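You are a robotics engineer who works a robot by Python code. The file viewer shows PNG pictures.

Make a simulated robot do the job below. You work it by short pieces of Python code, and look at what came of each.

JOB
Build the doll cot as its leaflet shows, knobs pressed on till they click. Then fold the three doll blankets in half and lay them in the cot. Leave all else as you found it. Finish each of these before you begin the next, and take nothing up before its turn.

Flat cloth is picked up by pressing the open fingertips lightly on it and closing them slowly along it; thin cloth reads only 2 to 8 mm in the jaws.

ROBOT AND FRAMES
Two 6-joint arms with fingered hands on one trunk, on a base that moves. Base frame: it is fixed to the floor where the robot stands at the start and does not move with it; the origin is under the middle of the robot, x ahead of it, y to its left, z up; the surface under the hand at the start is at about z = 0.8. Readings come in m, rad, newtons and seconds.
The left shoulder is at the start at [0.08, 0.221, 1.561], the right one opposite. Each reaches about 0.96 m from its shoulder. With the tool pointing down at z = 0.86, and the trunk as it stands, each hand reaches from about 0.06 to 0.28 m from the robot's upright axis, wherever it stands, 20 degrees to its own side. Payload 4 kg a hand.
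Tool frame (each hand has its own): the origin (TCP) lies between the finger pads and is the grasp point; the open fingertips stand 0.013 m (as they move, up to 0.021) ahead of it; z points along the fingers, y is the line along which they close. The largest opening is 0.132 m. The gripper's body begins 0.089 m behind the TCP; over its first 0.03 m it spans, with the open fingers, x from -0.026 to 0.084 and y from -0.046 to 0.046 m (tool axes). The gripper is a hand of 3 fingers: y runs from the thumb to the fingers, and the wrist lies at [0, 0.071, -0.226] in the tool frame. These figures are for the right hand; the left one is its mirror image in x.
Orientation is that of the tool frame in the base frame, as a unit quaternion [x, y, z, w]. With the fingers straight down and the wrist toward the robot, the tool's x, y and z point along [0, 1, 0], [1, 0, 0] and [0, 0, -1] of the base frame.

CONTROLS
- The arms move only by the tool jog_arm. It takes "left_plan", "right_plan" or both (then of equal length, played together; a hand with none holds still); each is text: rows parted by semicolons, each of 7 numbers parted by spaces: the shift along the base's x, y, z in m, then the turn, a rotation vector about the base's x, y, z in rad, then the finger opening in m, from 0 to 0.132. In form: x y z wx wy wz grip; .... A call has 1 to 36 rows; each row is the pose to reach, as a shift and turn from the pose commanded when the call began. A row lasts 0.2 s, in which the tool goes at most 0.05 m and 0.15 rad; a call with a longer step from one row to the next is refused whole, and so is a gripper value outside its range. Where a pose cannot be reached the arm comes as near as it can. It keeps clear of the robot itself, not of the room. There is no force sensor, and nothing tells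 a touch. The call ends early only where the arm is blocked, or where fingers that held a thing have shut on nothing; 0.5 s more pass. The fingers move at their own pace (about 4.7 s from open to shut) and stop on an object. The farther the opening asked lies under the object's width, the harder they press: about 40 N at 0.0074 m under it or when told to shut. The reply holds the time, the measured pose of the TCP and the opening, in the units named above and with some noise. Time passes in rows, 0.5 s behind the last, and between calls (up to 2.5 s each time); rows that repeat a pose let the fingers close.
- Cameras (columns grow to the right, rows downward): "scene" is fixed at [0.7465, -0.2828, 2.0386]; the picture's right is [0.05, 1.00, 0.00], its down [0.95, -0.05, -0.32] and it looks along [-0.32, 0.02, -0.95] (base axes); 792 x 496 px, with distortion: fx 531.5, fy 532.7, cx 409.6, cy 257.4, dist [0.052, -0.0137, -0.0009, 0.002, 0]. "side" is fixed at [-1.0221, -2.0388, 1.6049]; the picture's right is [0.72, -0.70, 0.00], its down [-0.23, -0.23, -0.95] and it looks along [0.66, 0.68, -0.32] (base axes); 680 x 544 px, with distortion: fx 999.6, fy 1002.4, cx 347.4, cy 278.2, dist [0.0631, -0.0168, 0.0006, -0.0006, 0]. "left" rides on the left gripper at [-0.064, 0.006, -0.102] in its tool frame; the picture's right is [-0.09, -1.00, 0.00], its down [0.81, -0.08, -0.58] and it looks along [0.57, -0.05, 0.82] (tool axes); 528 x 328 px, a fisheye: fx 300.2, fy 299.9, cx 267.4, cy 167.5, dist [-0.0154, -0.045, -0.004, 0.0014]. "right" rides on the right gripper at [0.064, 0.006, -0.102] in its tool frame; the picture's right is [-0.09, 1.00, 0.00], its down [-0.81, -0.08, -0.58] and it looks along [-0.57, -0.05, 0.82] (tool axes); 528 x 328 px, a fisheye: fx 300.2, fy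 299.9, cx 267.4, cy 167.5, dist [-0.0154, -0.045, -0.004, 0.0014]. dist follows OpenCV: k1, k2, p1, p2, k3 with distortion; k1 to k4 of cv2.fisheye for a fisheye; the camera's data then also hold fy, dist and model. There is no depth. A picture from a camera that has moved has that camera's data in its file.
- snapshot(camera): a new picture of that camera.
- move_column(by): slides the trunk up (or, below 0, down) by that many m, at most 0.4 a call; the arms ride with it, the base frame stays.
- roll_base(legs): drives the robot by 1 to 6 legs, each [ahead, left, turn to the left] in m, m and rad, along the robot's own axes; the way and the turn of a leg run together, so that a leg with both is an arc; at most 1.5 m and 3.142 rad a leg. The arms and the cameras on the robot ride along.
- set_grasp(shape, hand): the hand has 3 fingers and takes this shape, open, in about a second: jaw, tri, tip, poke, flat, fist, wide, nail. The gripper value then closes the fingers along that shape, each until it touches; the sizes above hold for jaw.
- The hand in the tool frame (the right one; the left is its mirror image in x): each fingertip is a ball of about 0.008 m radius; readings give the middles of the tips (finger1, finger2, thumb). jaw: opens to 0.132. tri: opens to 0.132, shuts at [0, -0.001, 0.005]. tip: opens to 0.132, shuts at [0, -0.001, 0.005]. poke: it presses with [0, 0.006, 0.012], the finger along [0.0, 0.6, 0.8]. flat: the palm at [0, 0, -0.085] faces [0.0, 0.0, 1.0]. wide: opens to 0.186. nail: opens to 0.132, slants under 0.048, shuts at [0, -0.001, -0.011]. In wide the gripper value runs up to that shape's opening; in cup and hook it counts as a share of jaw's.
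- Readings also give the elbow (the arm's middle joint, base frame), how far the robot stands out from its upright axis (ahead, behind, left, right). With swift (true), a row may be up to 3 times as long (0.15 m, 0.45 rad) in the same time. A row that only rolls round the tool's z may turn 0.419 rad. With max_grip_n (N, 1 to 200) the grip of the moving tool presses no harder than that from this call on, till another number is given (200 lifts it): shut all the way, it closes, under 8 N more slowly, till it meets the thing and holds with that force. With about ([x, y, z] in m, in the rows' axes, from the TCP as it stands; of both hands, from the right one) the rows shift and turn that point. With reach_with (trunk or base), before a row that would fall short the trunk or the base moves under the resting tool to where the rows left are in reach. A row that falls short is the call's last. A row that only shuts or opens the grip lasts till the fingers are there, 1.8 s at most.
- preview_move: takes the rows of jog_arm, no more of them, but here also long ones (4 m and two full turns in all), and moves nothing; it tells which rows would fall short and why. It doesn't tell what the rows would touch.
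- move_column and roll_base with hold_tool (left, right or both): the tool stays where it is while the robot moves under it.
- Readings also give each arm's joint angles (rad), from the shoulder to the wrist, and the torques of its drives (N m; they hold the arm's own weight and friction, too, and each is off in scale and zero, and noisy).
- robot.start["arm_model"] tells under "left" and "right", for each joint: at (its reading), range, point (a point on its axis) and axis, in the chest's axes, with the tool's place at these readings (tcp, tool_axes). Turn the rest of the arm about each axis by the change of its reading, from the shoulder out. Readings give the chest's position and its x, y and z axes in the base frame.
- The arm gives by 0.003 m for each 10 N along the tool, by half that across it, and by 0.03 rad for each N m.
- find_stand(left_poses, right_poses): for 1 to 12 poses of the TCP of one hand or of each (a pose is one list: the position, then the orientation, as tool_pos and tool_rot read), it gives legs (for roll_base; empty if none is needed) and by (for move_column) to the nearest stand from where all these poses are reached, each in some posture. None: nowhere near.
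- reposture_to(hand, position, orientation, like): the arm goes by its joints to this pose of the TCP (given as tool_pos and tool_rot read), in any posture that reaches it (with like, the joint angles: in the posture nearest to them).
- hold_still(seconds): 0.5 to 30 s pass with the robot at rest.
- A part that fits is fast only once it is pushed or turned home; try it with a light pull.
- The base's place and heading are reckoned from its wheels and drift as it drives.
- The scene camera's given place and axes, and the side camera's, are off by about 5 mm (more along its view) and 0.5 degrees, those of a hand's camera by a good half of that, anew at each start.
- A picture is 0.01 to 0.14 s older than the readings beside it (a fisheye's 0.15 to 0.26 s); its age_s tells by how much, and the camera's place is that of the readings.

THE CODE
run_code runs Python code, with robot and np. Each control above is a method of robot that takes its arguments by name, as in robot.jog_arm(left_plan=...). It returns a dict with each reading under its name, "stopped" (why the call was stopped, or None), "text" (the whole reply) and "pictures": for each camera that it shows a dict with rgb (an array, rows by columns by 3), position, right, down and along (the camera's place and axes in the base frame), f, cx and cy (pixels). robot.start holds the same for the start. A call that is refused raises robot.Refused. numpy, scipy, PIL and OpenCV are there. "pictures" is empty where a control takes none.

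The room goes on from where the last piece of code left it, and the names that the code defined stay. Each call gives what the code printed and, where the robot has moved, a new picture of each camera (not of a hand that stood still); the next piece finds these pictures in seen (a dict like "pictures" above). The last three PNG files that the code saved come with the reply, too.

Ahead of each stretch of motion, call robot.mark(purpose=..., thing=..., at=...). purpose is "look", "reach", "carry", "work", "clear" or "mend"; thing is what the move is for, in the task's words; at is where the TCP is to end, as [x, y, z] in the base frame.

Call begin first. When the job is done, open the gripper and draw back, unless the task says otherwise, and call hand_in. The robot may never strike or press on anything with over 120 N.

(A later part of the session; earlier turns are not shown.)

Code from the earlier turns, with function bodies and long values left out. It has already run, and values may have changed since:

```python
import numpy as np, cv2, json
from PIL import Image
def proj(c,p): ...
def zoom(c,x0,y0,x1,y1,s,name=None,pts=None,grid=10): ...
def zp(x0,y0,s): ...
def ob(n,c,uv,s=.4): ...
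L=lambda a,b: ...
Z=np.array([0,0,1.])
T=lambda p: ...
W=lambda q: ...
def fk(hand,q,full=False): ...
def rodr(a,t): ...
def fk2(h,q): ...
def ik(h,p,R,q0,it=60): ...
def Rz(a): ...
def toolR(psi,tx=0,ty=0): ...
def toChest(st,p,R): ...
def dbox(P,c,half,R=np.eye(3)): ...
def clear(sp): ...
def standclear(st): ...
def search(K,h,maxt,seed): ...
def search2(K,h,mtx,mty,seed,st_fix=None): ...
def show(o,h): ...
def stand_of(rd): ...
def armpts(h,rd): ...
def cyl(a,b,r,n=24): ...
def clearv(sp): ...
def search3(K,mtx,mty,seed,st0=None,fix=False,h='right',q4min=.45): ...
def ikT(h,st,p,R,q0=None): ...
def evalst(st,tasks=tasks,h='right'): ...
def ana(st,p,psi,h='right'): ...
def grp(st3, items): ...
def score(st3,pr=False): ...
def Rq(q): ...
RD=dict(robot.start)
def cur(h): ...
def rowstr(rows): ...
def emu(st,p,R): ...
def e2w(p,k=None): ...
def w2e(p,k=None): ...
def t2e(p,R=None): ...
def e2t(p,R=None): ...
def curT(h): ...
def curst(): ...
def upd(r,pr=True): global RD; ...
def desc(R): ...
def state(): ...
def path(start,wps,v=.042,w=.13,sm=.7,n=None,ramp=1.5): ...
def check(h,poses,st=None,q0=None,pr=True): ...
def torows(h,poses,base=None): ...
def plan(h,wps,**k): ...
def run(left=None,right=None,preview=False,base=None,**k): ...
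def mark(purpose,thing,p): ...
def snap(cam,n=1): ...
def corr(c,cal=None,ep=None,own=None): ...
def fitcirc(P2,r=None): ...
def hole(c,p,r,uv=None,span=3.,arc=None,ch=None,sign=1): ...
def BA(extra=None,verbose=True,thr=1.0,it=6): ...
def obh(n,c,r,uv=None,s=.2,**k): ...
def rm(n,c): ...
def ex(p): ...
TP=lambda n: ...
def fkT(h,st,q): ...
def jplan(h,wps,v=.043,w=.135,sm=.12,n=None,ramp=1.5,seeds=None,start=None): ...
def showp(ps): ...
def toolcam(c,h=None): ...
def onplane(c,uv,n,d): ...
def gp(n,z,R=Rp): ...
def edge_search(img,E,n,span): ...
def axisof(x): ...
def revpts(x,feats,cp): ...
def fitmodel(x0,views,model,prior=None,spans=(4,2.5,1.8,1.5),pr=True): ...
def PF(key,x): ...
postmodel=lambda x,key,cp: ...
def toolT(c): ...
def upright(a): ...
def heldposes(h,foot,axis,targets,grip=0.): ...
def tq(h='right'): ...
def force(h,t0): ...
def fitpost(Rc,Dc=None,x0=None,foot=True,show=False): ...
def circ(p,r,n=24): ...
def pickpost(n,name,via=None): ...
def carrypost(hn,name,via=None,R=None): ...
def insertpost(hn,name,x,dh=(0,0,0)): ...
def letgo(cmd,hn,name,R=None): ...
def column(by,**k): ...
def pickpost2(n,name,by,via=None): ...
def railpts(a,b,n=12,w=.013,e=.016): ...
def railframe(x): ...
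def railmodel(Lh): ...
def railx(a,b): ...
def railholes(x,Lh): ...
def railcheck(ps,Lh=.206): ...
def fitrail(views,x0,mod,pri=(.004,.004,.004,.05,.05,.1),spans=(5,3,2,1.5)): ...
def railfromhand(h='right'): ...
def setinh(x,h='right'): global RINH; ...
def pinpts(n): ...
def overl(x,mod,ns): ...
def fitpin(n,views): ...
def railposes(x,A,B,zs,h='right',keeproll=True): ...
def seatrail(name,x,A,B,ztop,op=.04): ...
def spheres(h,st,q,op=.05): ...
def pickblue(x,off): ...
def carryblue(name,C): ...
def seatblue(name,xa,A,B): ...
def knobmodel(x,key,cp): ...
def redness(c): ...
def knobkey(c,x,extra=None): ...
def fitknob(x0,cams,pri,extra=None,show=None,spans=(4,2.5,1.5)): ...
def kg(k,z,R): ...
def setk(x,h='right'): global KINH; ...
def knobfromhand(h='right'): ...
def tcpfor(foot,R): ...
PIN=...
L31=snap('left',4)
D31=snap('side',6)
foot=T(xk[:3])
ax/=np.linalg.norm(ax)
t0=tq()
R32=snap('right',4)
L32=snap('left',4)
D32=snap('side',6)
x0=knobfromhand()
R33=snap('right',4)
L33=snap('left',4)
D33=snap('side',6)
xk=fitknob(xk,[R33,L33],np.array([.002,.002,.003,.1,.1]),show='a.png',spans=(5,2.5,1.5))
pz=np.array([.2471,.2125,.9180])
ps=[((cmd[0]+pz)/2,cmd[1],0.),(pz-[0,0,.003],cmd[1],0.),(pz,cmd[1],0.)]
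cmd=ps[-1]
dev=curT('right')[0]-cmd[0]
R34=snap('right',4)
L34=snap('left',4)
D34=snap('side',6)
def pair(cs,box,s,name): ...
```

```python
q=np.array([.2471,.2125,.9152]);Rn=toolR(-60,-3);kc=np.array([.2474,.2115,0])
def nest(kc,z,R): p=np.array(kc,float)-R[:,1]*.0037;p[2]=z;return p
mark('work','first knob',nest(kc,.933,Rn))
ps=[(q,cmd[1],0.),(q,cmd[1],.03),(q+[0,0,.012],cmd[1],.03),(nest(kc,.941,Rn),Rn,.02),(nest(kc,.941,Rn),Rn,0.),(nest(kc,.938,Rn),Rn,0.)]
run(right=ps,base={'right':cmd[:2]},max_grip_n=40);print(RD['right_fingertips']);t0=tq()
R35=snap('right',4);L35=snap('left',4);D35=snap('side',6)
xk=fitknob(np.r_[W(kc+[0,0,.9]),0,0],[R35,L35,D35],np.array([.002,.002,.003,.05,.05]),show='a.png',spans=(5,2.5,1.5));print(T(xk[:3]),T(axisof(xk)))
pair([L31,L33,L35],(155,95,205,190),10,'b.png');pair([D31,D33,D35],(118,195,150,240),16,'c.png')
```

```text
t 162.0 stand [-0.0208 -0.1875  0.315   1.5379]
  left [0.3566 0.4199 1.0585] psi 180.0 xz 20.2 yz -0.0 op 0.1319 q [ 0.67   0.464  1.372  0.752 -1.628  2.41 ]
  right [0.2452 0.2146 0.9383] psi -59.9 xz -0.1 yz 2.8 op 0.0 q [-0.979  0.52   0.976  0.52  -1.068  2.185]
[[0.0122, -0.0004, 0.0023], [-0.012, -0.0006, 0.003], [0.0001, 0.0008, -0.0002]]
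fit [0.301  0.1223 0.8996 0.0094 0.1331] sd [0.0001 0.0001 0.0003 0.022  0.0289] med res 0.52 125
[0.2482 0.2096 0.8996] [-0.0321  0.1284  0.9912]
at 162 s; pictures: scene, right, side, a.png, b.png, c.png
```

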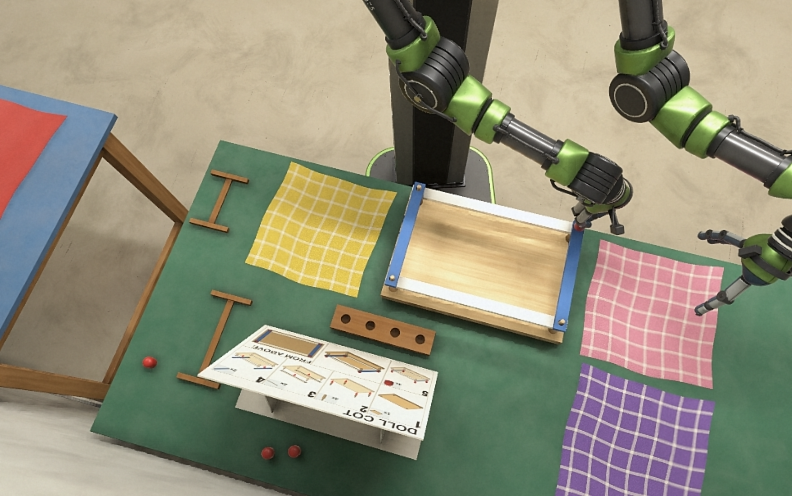

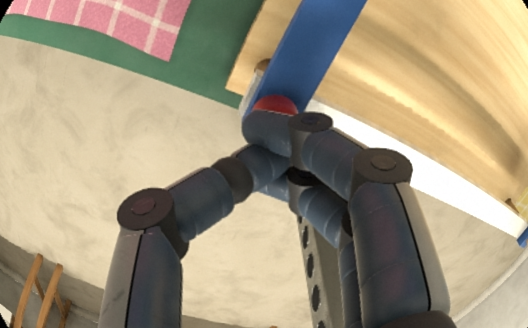

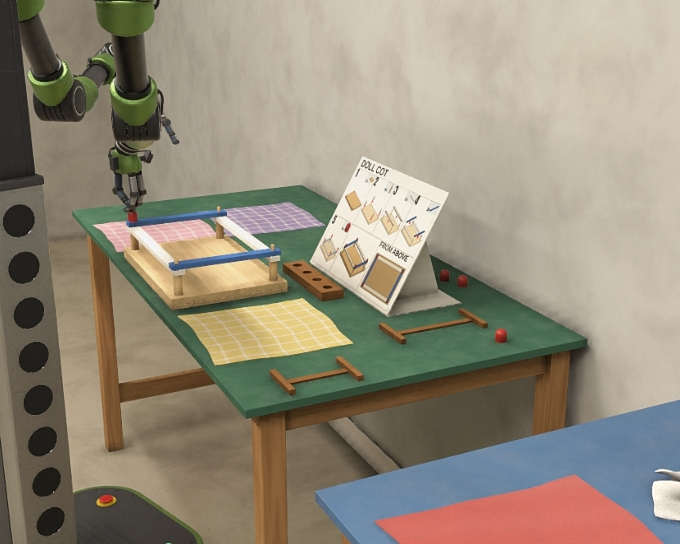

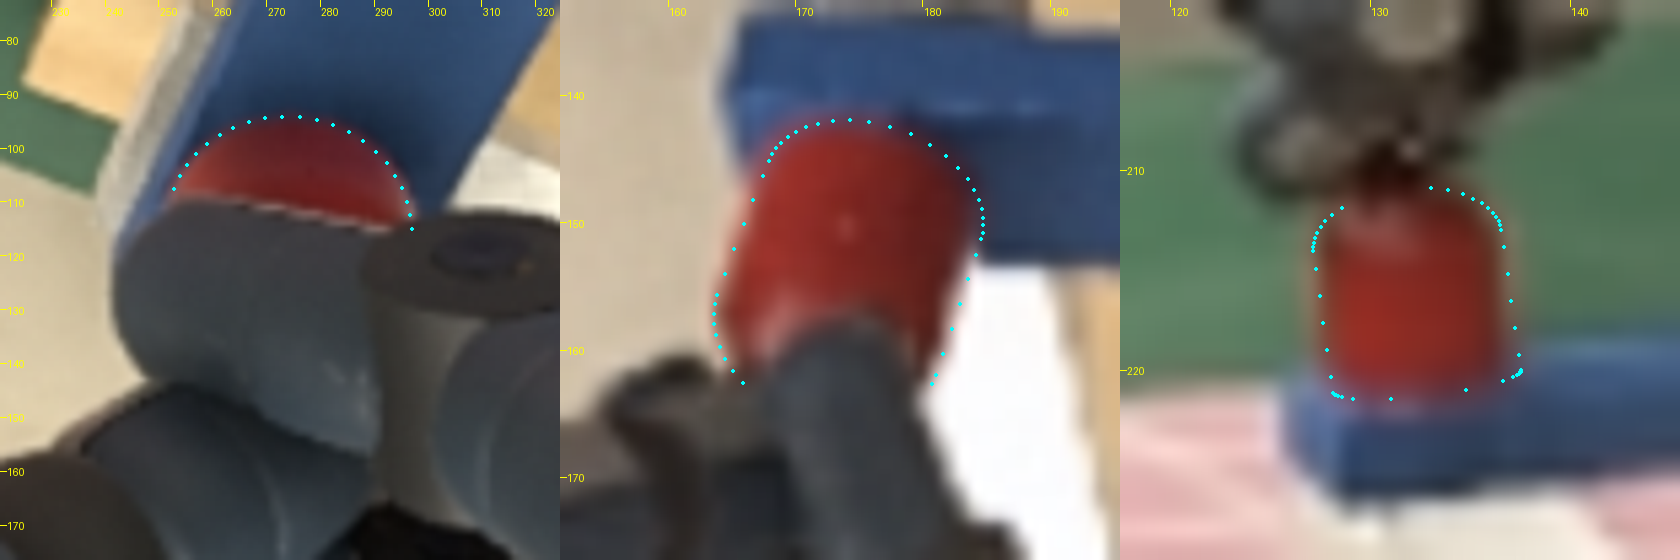

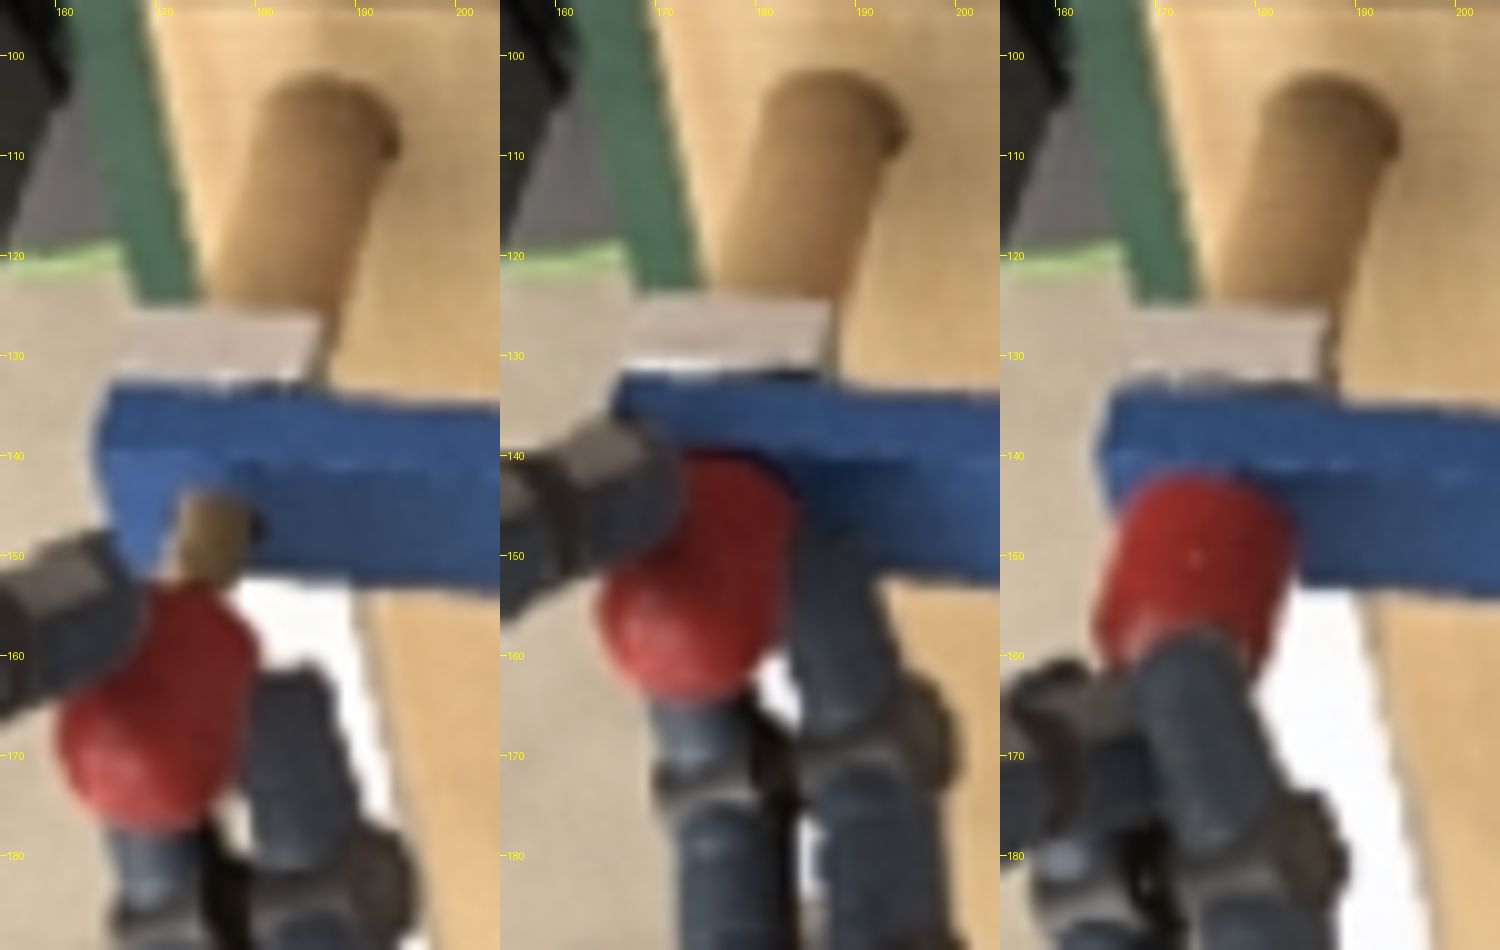

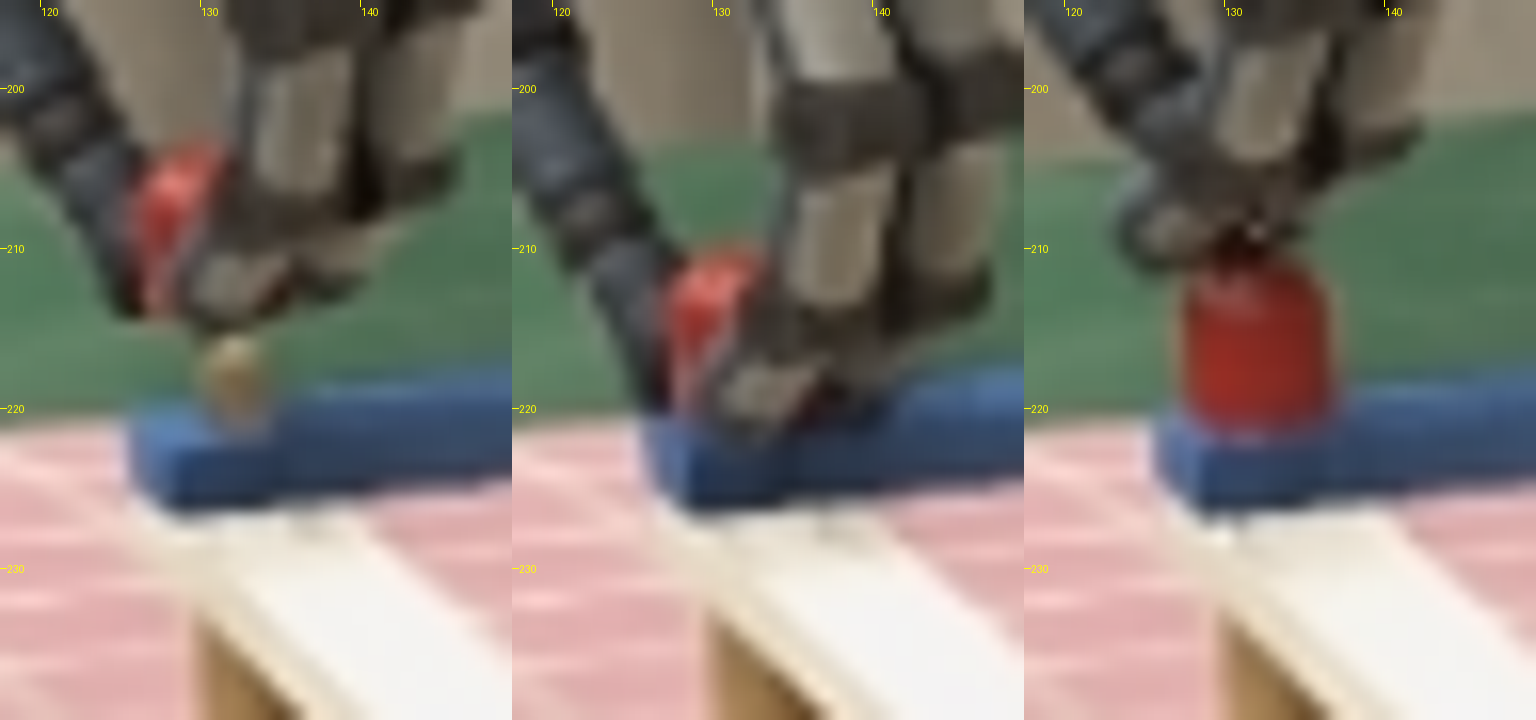

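```python
kc=np.array([.2475,.2112,.932]);Rn=toolR(-60,0)
def radial(h,p):
    st=curst();s=np.array([st[0],st[1],0])+Rz(st[2])@np.array([.0755,-.218 if h=='right' else .2235,0]);d=np.array(p)-s;d[2]=0;return d/np.linalg.norm(d),np.linalg.norm(d)
rad,_=radial('right',kc)
ps=[(kc+[0,0,.004],Rn,0.),(kc+[0,0,.001],Rn,0.)]+[(kc-Z*d-rad*.33*d,Rn,0.) for d in(.002,.006,.010,.014,.017,.020)]
run(right=ps);cmd=ps[-1];dev=curT('right')[0]-cmd[0];print('dev',dev,force('right',t0),RD['right_fingertips'],t0,tq())
R36=snap('right',4);L36=snap('left',4);D36=snap('side',6)
pair([L35,L36],(155,95,205,190),10,'b.png');pair([D35,D36],(118,195,150,255),16,'c.png')
```

```text
t 164.1 stand [-0.023  -0.1882  0.315   1.5381]
  left [0.3559 0.4195 1.0587] psi 180.0 xz 20.2 yz -0.0 op 0.1319 q [ 0.668  0.466  1.367  0.75  -1.625  2.409]
  right [0.2463 0.2129 0.9267] psi -60.0 xz 1.0 yz -0.6 op 0.0014 q [-0.962  0.487  0.984  0.581 -1.012  2.121]
dev [0.0002 0.0081 0.0147] [-2.6916  9.607  25.7146] [[0.0121, -0.0035, -0.0002], [-0.0123, -0.0046, 0.0013], [-0.0001, -0.0037, 0.0]] [-1.26 19.35  6.7   0.22  0.2  -0.13] [ 1.57 -1.99 -5.34 -2.26 -2.42  0.25]
at 164 s; pictures: scene, right, side, b.png, c.png
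```

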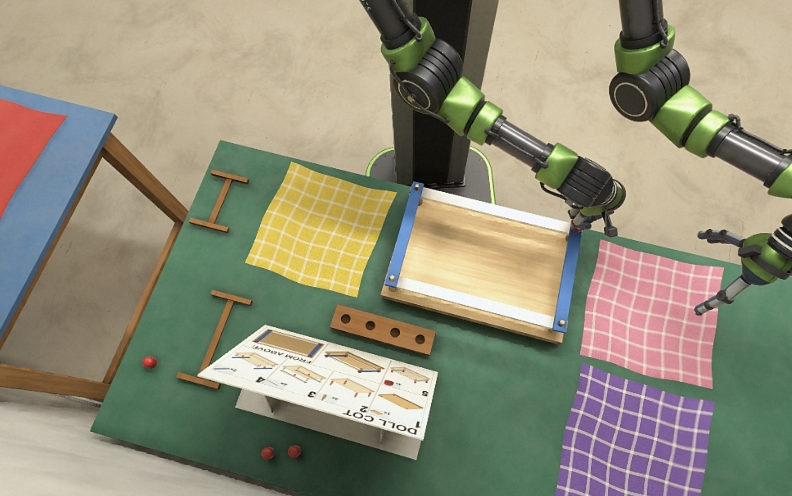

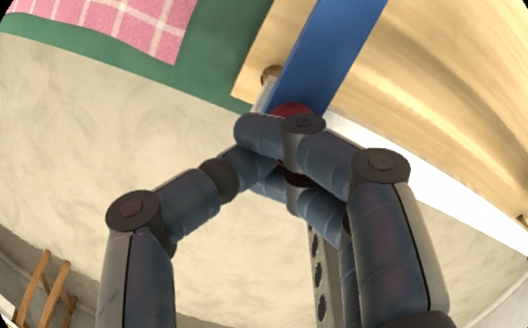

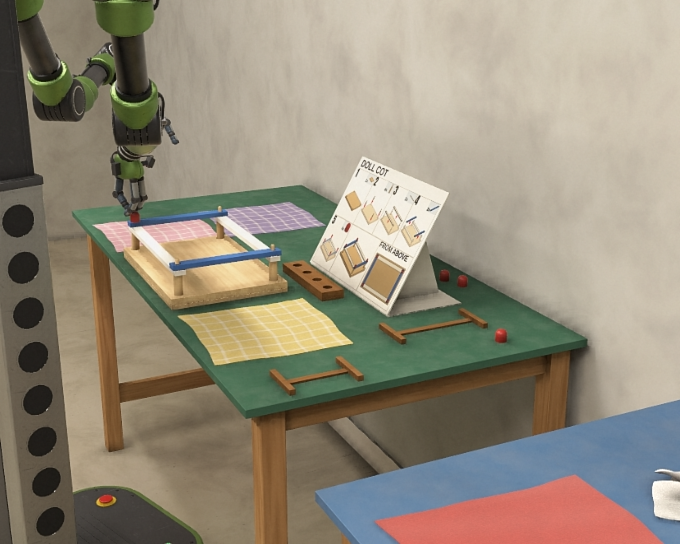

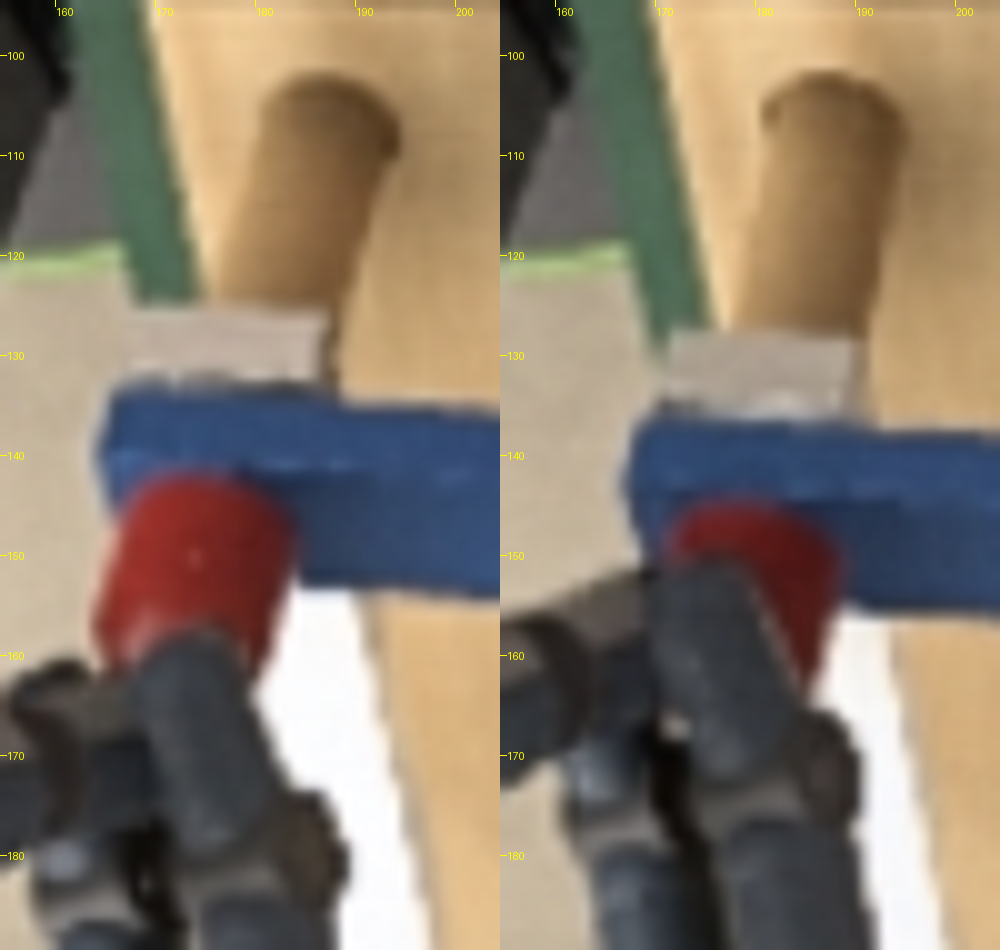

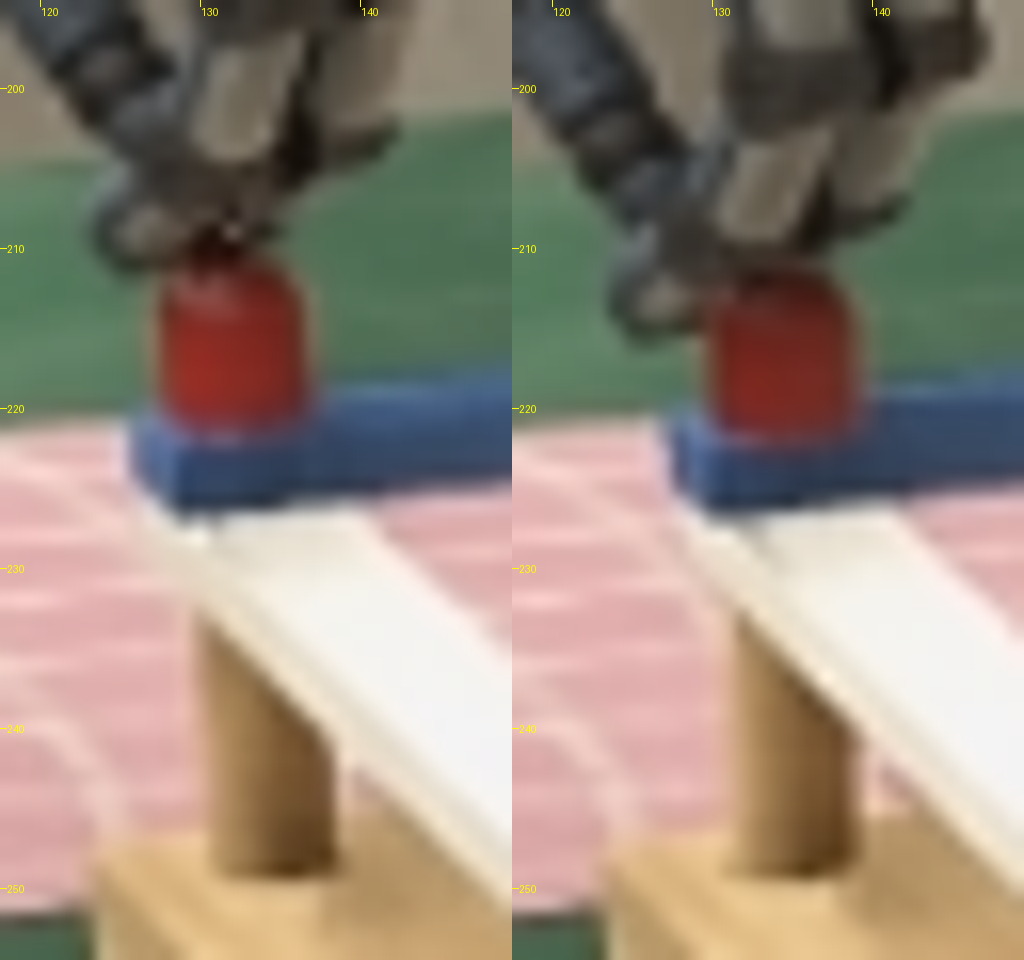

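```python
Rn=toolR(-60,-2.5);kc=np.array([.2478,.2108,0])
def nest(kc,z,R): p=np.array(kc,float)-R[:,1]*.003;p[2]=z;return p
ps=[(np.array([.2462,.2095,.924]),cmd[1],0.),(nest(kc,.936,Rn),Rn,0.),(nest(kc,.938,Rn),Rn,.012),(nest(kc,.938,Rn),Rn,.012)]
run(right=ps,base={'right':cmd[:2]});print(RD['right_fingertips']);t0=tq()
R37=snap('right',4);L37=snap('left',4);D37=snap('side',6)
xk=fitknob(np.r_[W(kc+[0,0,.899]),0,0],[R37,L37,D37],np.array([.002,.002,.002,.02,.02]),show='a.png',spans=(5,2.5,1.5));print(T(xk[:3]),T(axisof(xk)))
pair([L35,L37],(155,95,205,190),10,'b.png');pair([D35,D37],(118,195,150,255),16,'c.png')
```

```text
t 165.6 stand [-0.0211 -0.1874  0.3151  1.538 ]
  left [0.3564 0.4201 1.0588] psi 180.0 xz 20.2 yz -0.0 op 0.1319 q [ 0.67   0.464  1.372  0.752 -1.628  2.41 ]
  right [0.2461 0.2141 0.9388] psi -59.9 xz 0.2 yz 2.6 op 0.0124 q [-0.977  0.515  0.986  0.52  -1.07   2.183]
[[0.0115, 0.0139, 0.0045], [-0.0121, 0.0134, 0.0058], [-0.0004, -0.0143, 0.0045]]
fit [ 0.3036  0.1238  0.8975  0.0019 -0.0006] sd [0.0011 0.0008 0.0005 0.0202 0.0198] med res 0.38 19
[0.2503 0.2119 0.8975] [ 0.002 -0.     1.   ]
at 166 s; pictures: scene, right, side, a.png, b.png, c.png
```

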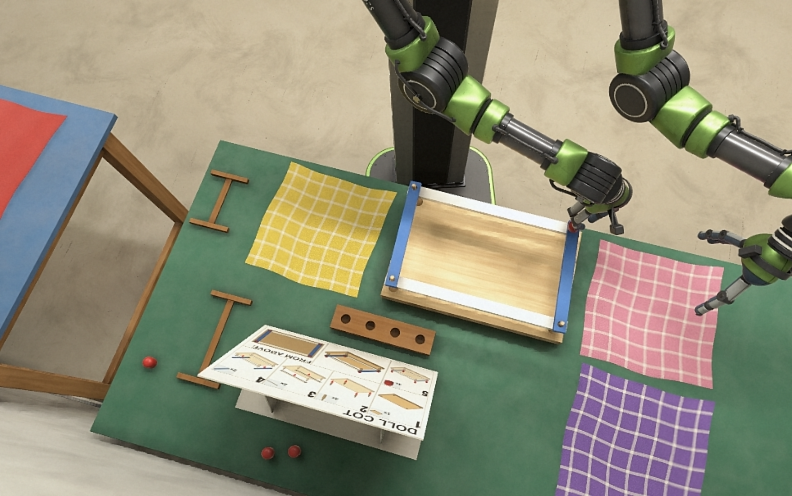

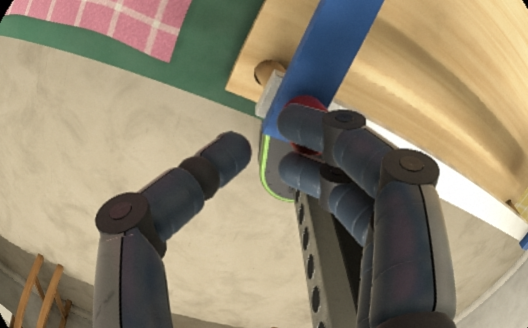

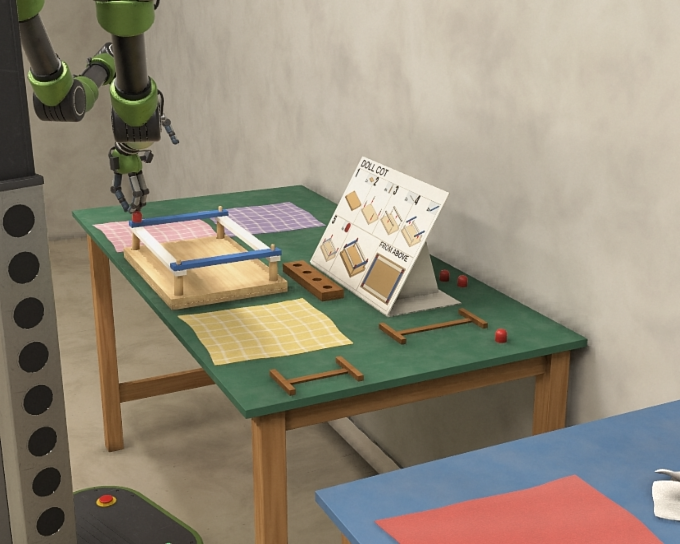

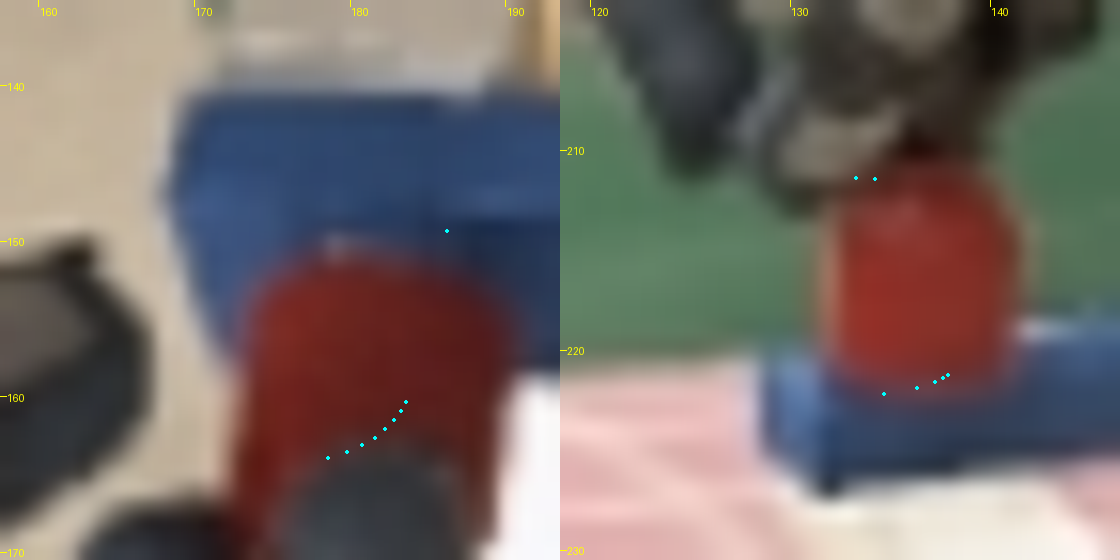

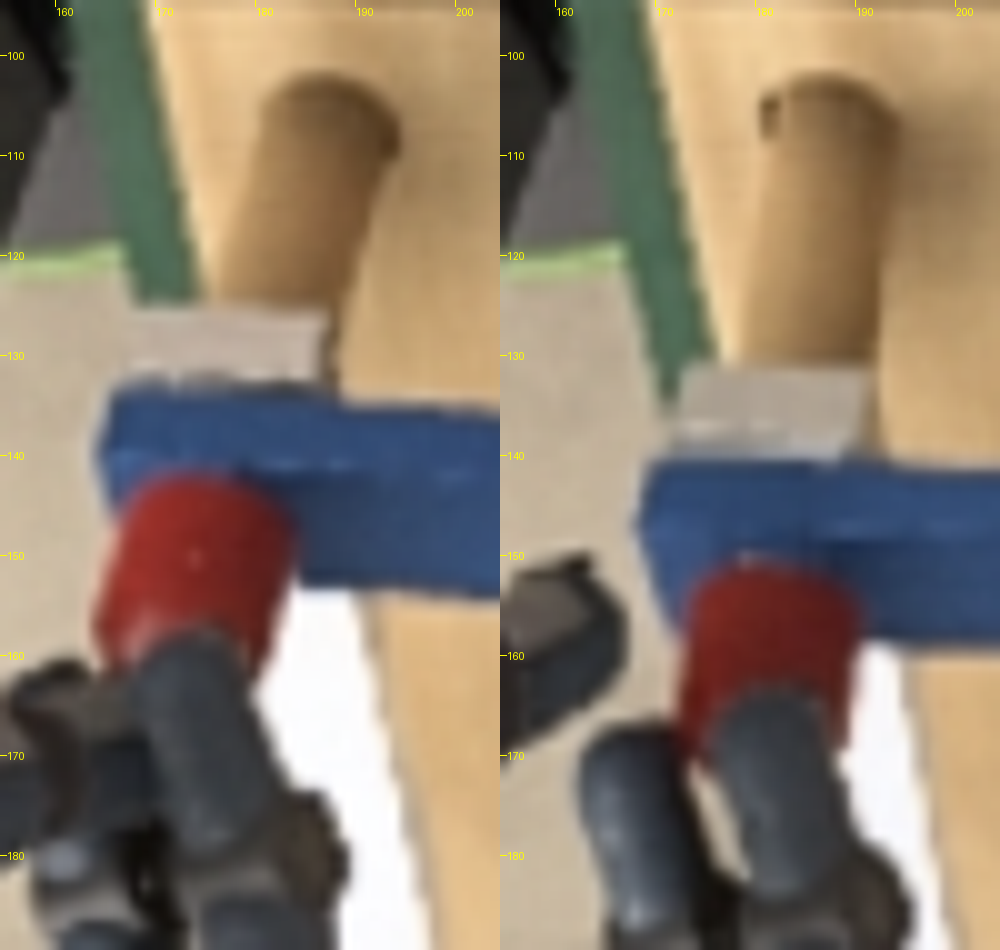

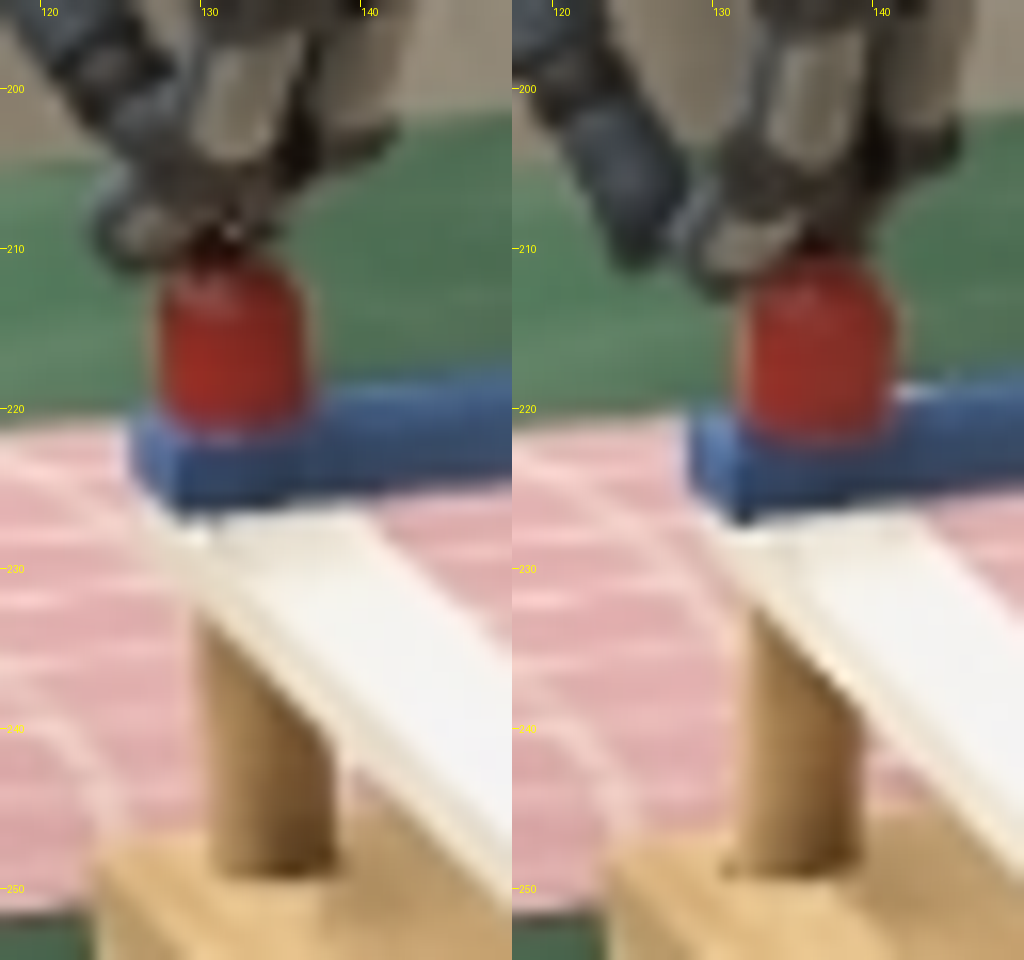

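```python
S37=snap('scene',6)
xk=fitknob(np.r_[W([.255,.201,.899]),W([.07,-.09,0])[:2]],[R37,L37,D37],np.array([.006,.006,.003,.06,.06]),show='a.png',spans=(5,2.5,1.5));print(T(xk[:3]),T(axisof(xk)))
pts=np.concatenate([circ(W(PIN[n]),.0035,8) for n in PIN])
zoom(D37,115,195,295,305,8,'b.png',pts=proj(corr(D37),pts));zoom(S37,370,170,610,350,6,'c.png',pts=proj(corr(S37),pts))
p,R=curT('right');print([p+R@np.array(t) for t in RD['right_fingertips']],tq(),t0)
```

```text
fit [ 0.3038  0.1072  0.9019  0.0074 -0.0083] sd [0.0001 0.0002 0.0002 0.0156 0.0264] med res 0.52 124
[0.2556 0.1961 0.9019] [ 0.0096 -0.0056  0.9999]
[array([0.2631, 0.2077, 0.935 ]), array([0.2425, 0.1962, 0.9336]), array([0.2387, 0.2261, 0.9337])] [-0.06 16.09  5.43 -0.26 -0.17 -0.08] [-0.06 16.09  5.43 -0.26 -0.17 -0.08]
at 166 s; pictures: a.png, b.png, c.png
```

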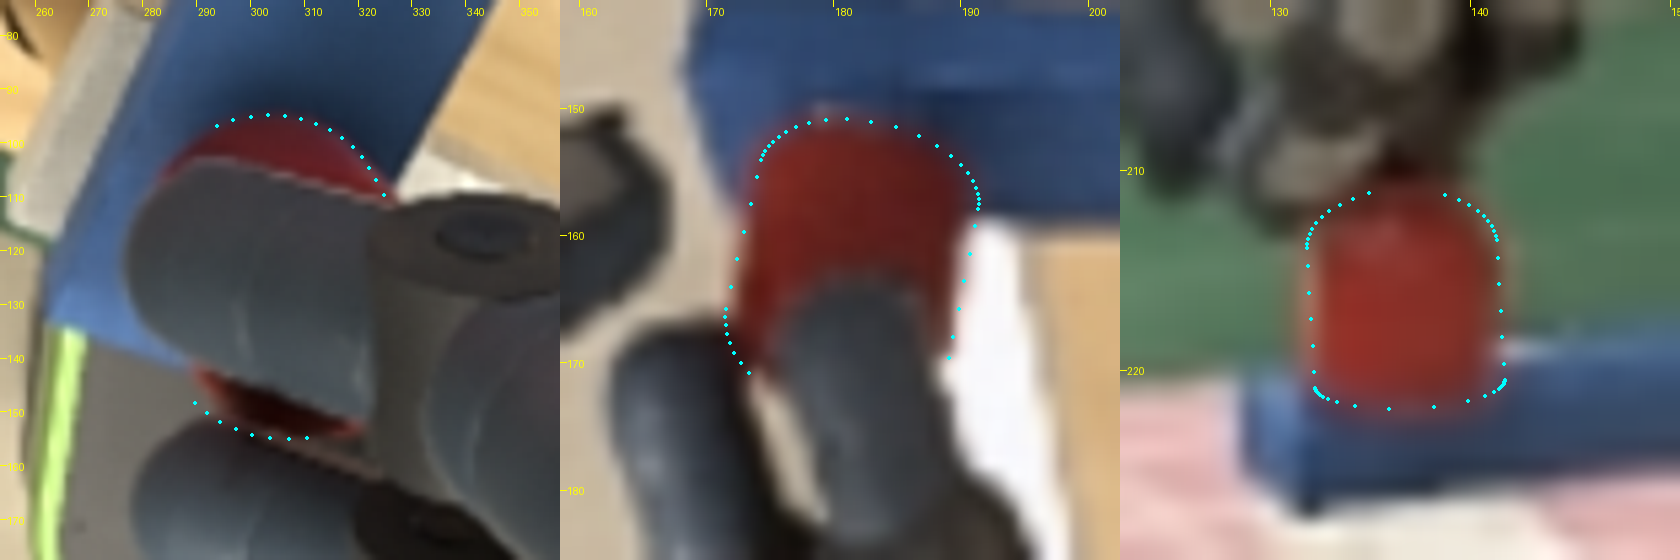

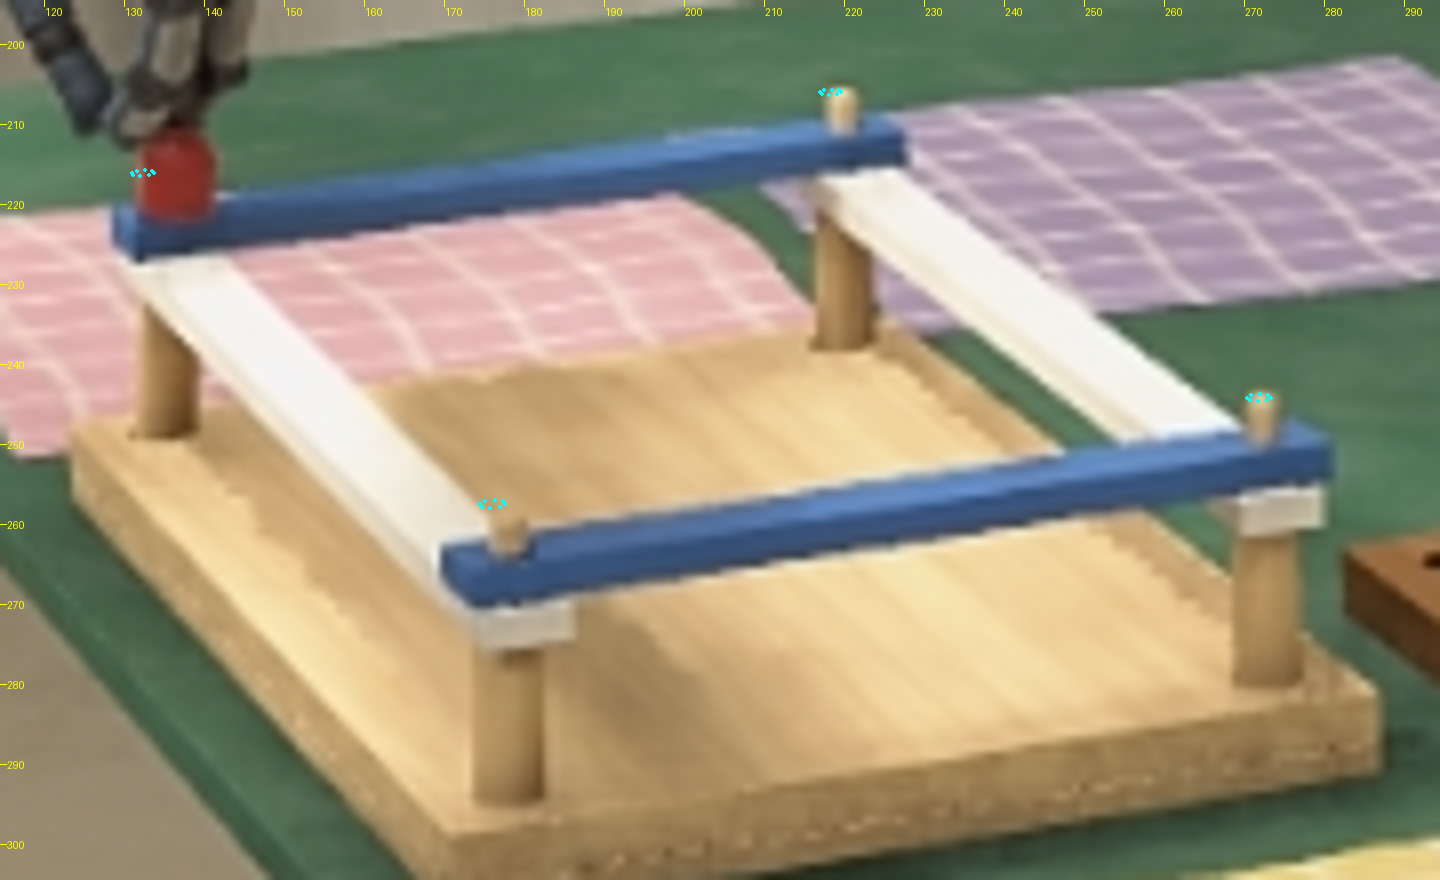

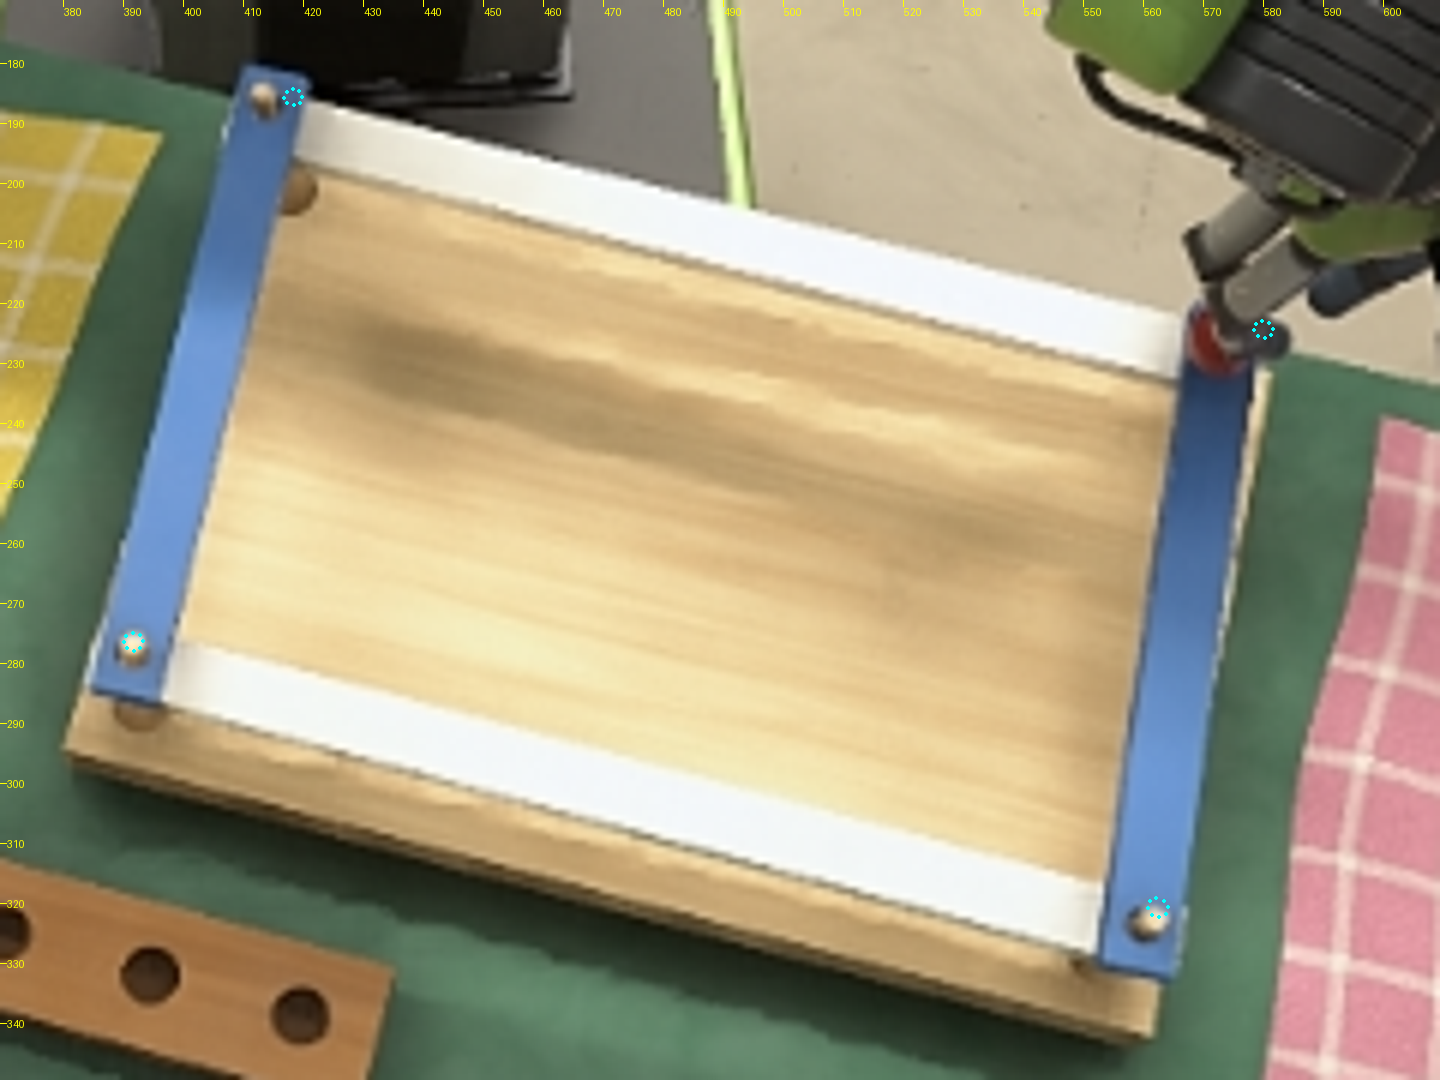

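```python
state()
```

```text
t 165.6 stand [-0.0211 -0.1874  0.3151  1.538 ]
  left [0.3564 0.4201 1.0588] psi 180.0 xz 20.2 yz -0.0 op 0.1319 q [ 0.67   0.464  1.372  0.752 -1.628  2.41 ]
  right [0.2461 0.2141 0.9388] psi -59.9 xz 0.2 yz 2.6 op 0.0124 q [-0.977  0.515  0.986  0.52  -1.07   2.183]
at 166 s; pictures: none, as the robot has not moved
```

```python
cl=snap('left',4);cr=snap('right',4);cs=snap('side',4);cc=snap('scene',4)
def crop(c,p,r,s):
    k=corr(c);m=proj(k,np.array(p,float)).round().astype(int).ravel()
    return zoom(k,m[0]-r,m[1]-r,m[0]+r,m[1]+r,s)
print(PIN)
Image.fromarray(cc['rgb']).resize((1584,992),Image.BICUBIC).save('a.png')
o=Image.new('RGB',(1056,1312));o.paste(Image.fromarray(cl['rgb']).resize((1056,656),Image.BICUBIC),(0,0));o.paste(Image.fromarray(cr['rgb']).resize((1056,656),Image.BICUBIC),(0,656));o.save('b.png')
Image.fromarray(cs['rgb']).resize((1360,1088),Image.BICUBIC).save('c.png')
```

```text
{'H1': array([ 0.2479, -0.1698,  0.911 ]), 'H2': array([ 0.4783, -0.1698,  0.911 ]), 'H3': array([0.248 , 0.2106, 0.911 ]), 'H4': array([0.4784, 0.2106, 0.911 ])}
at 166 s; pictures: a.png, b.png, c.png
```

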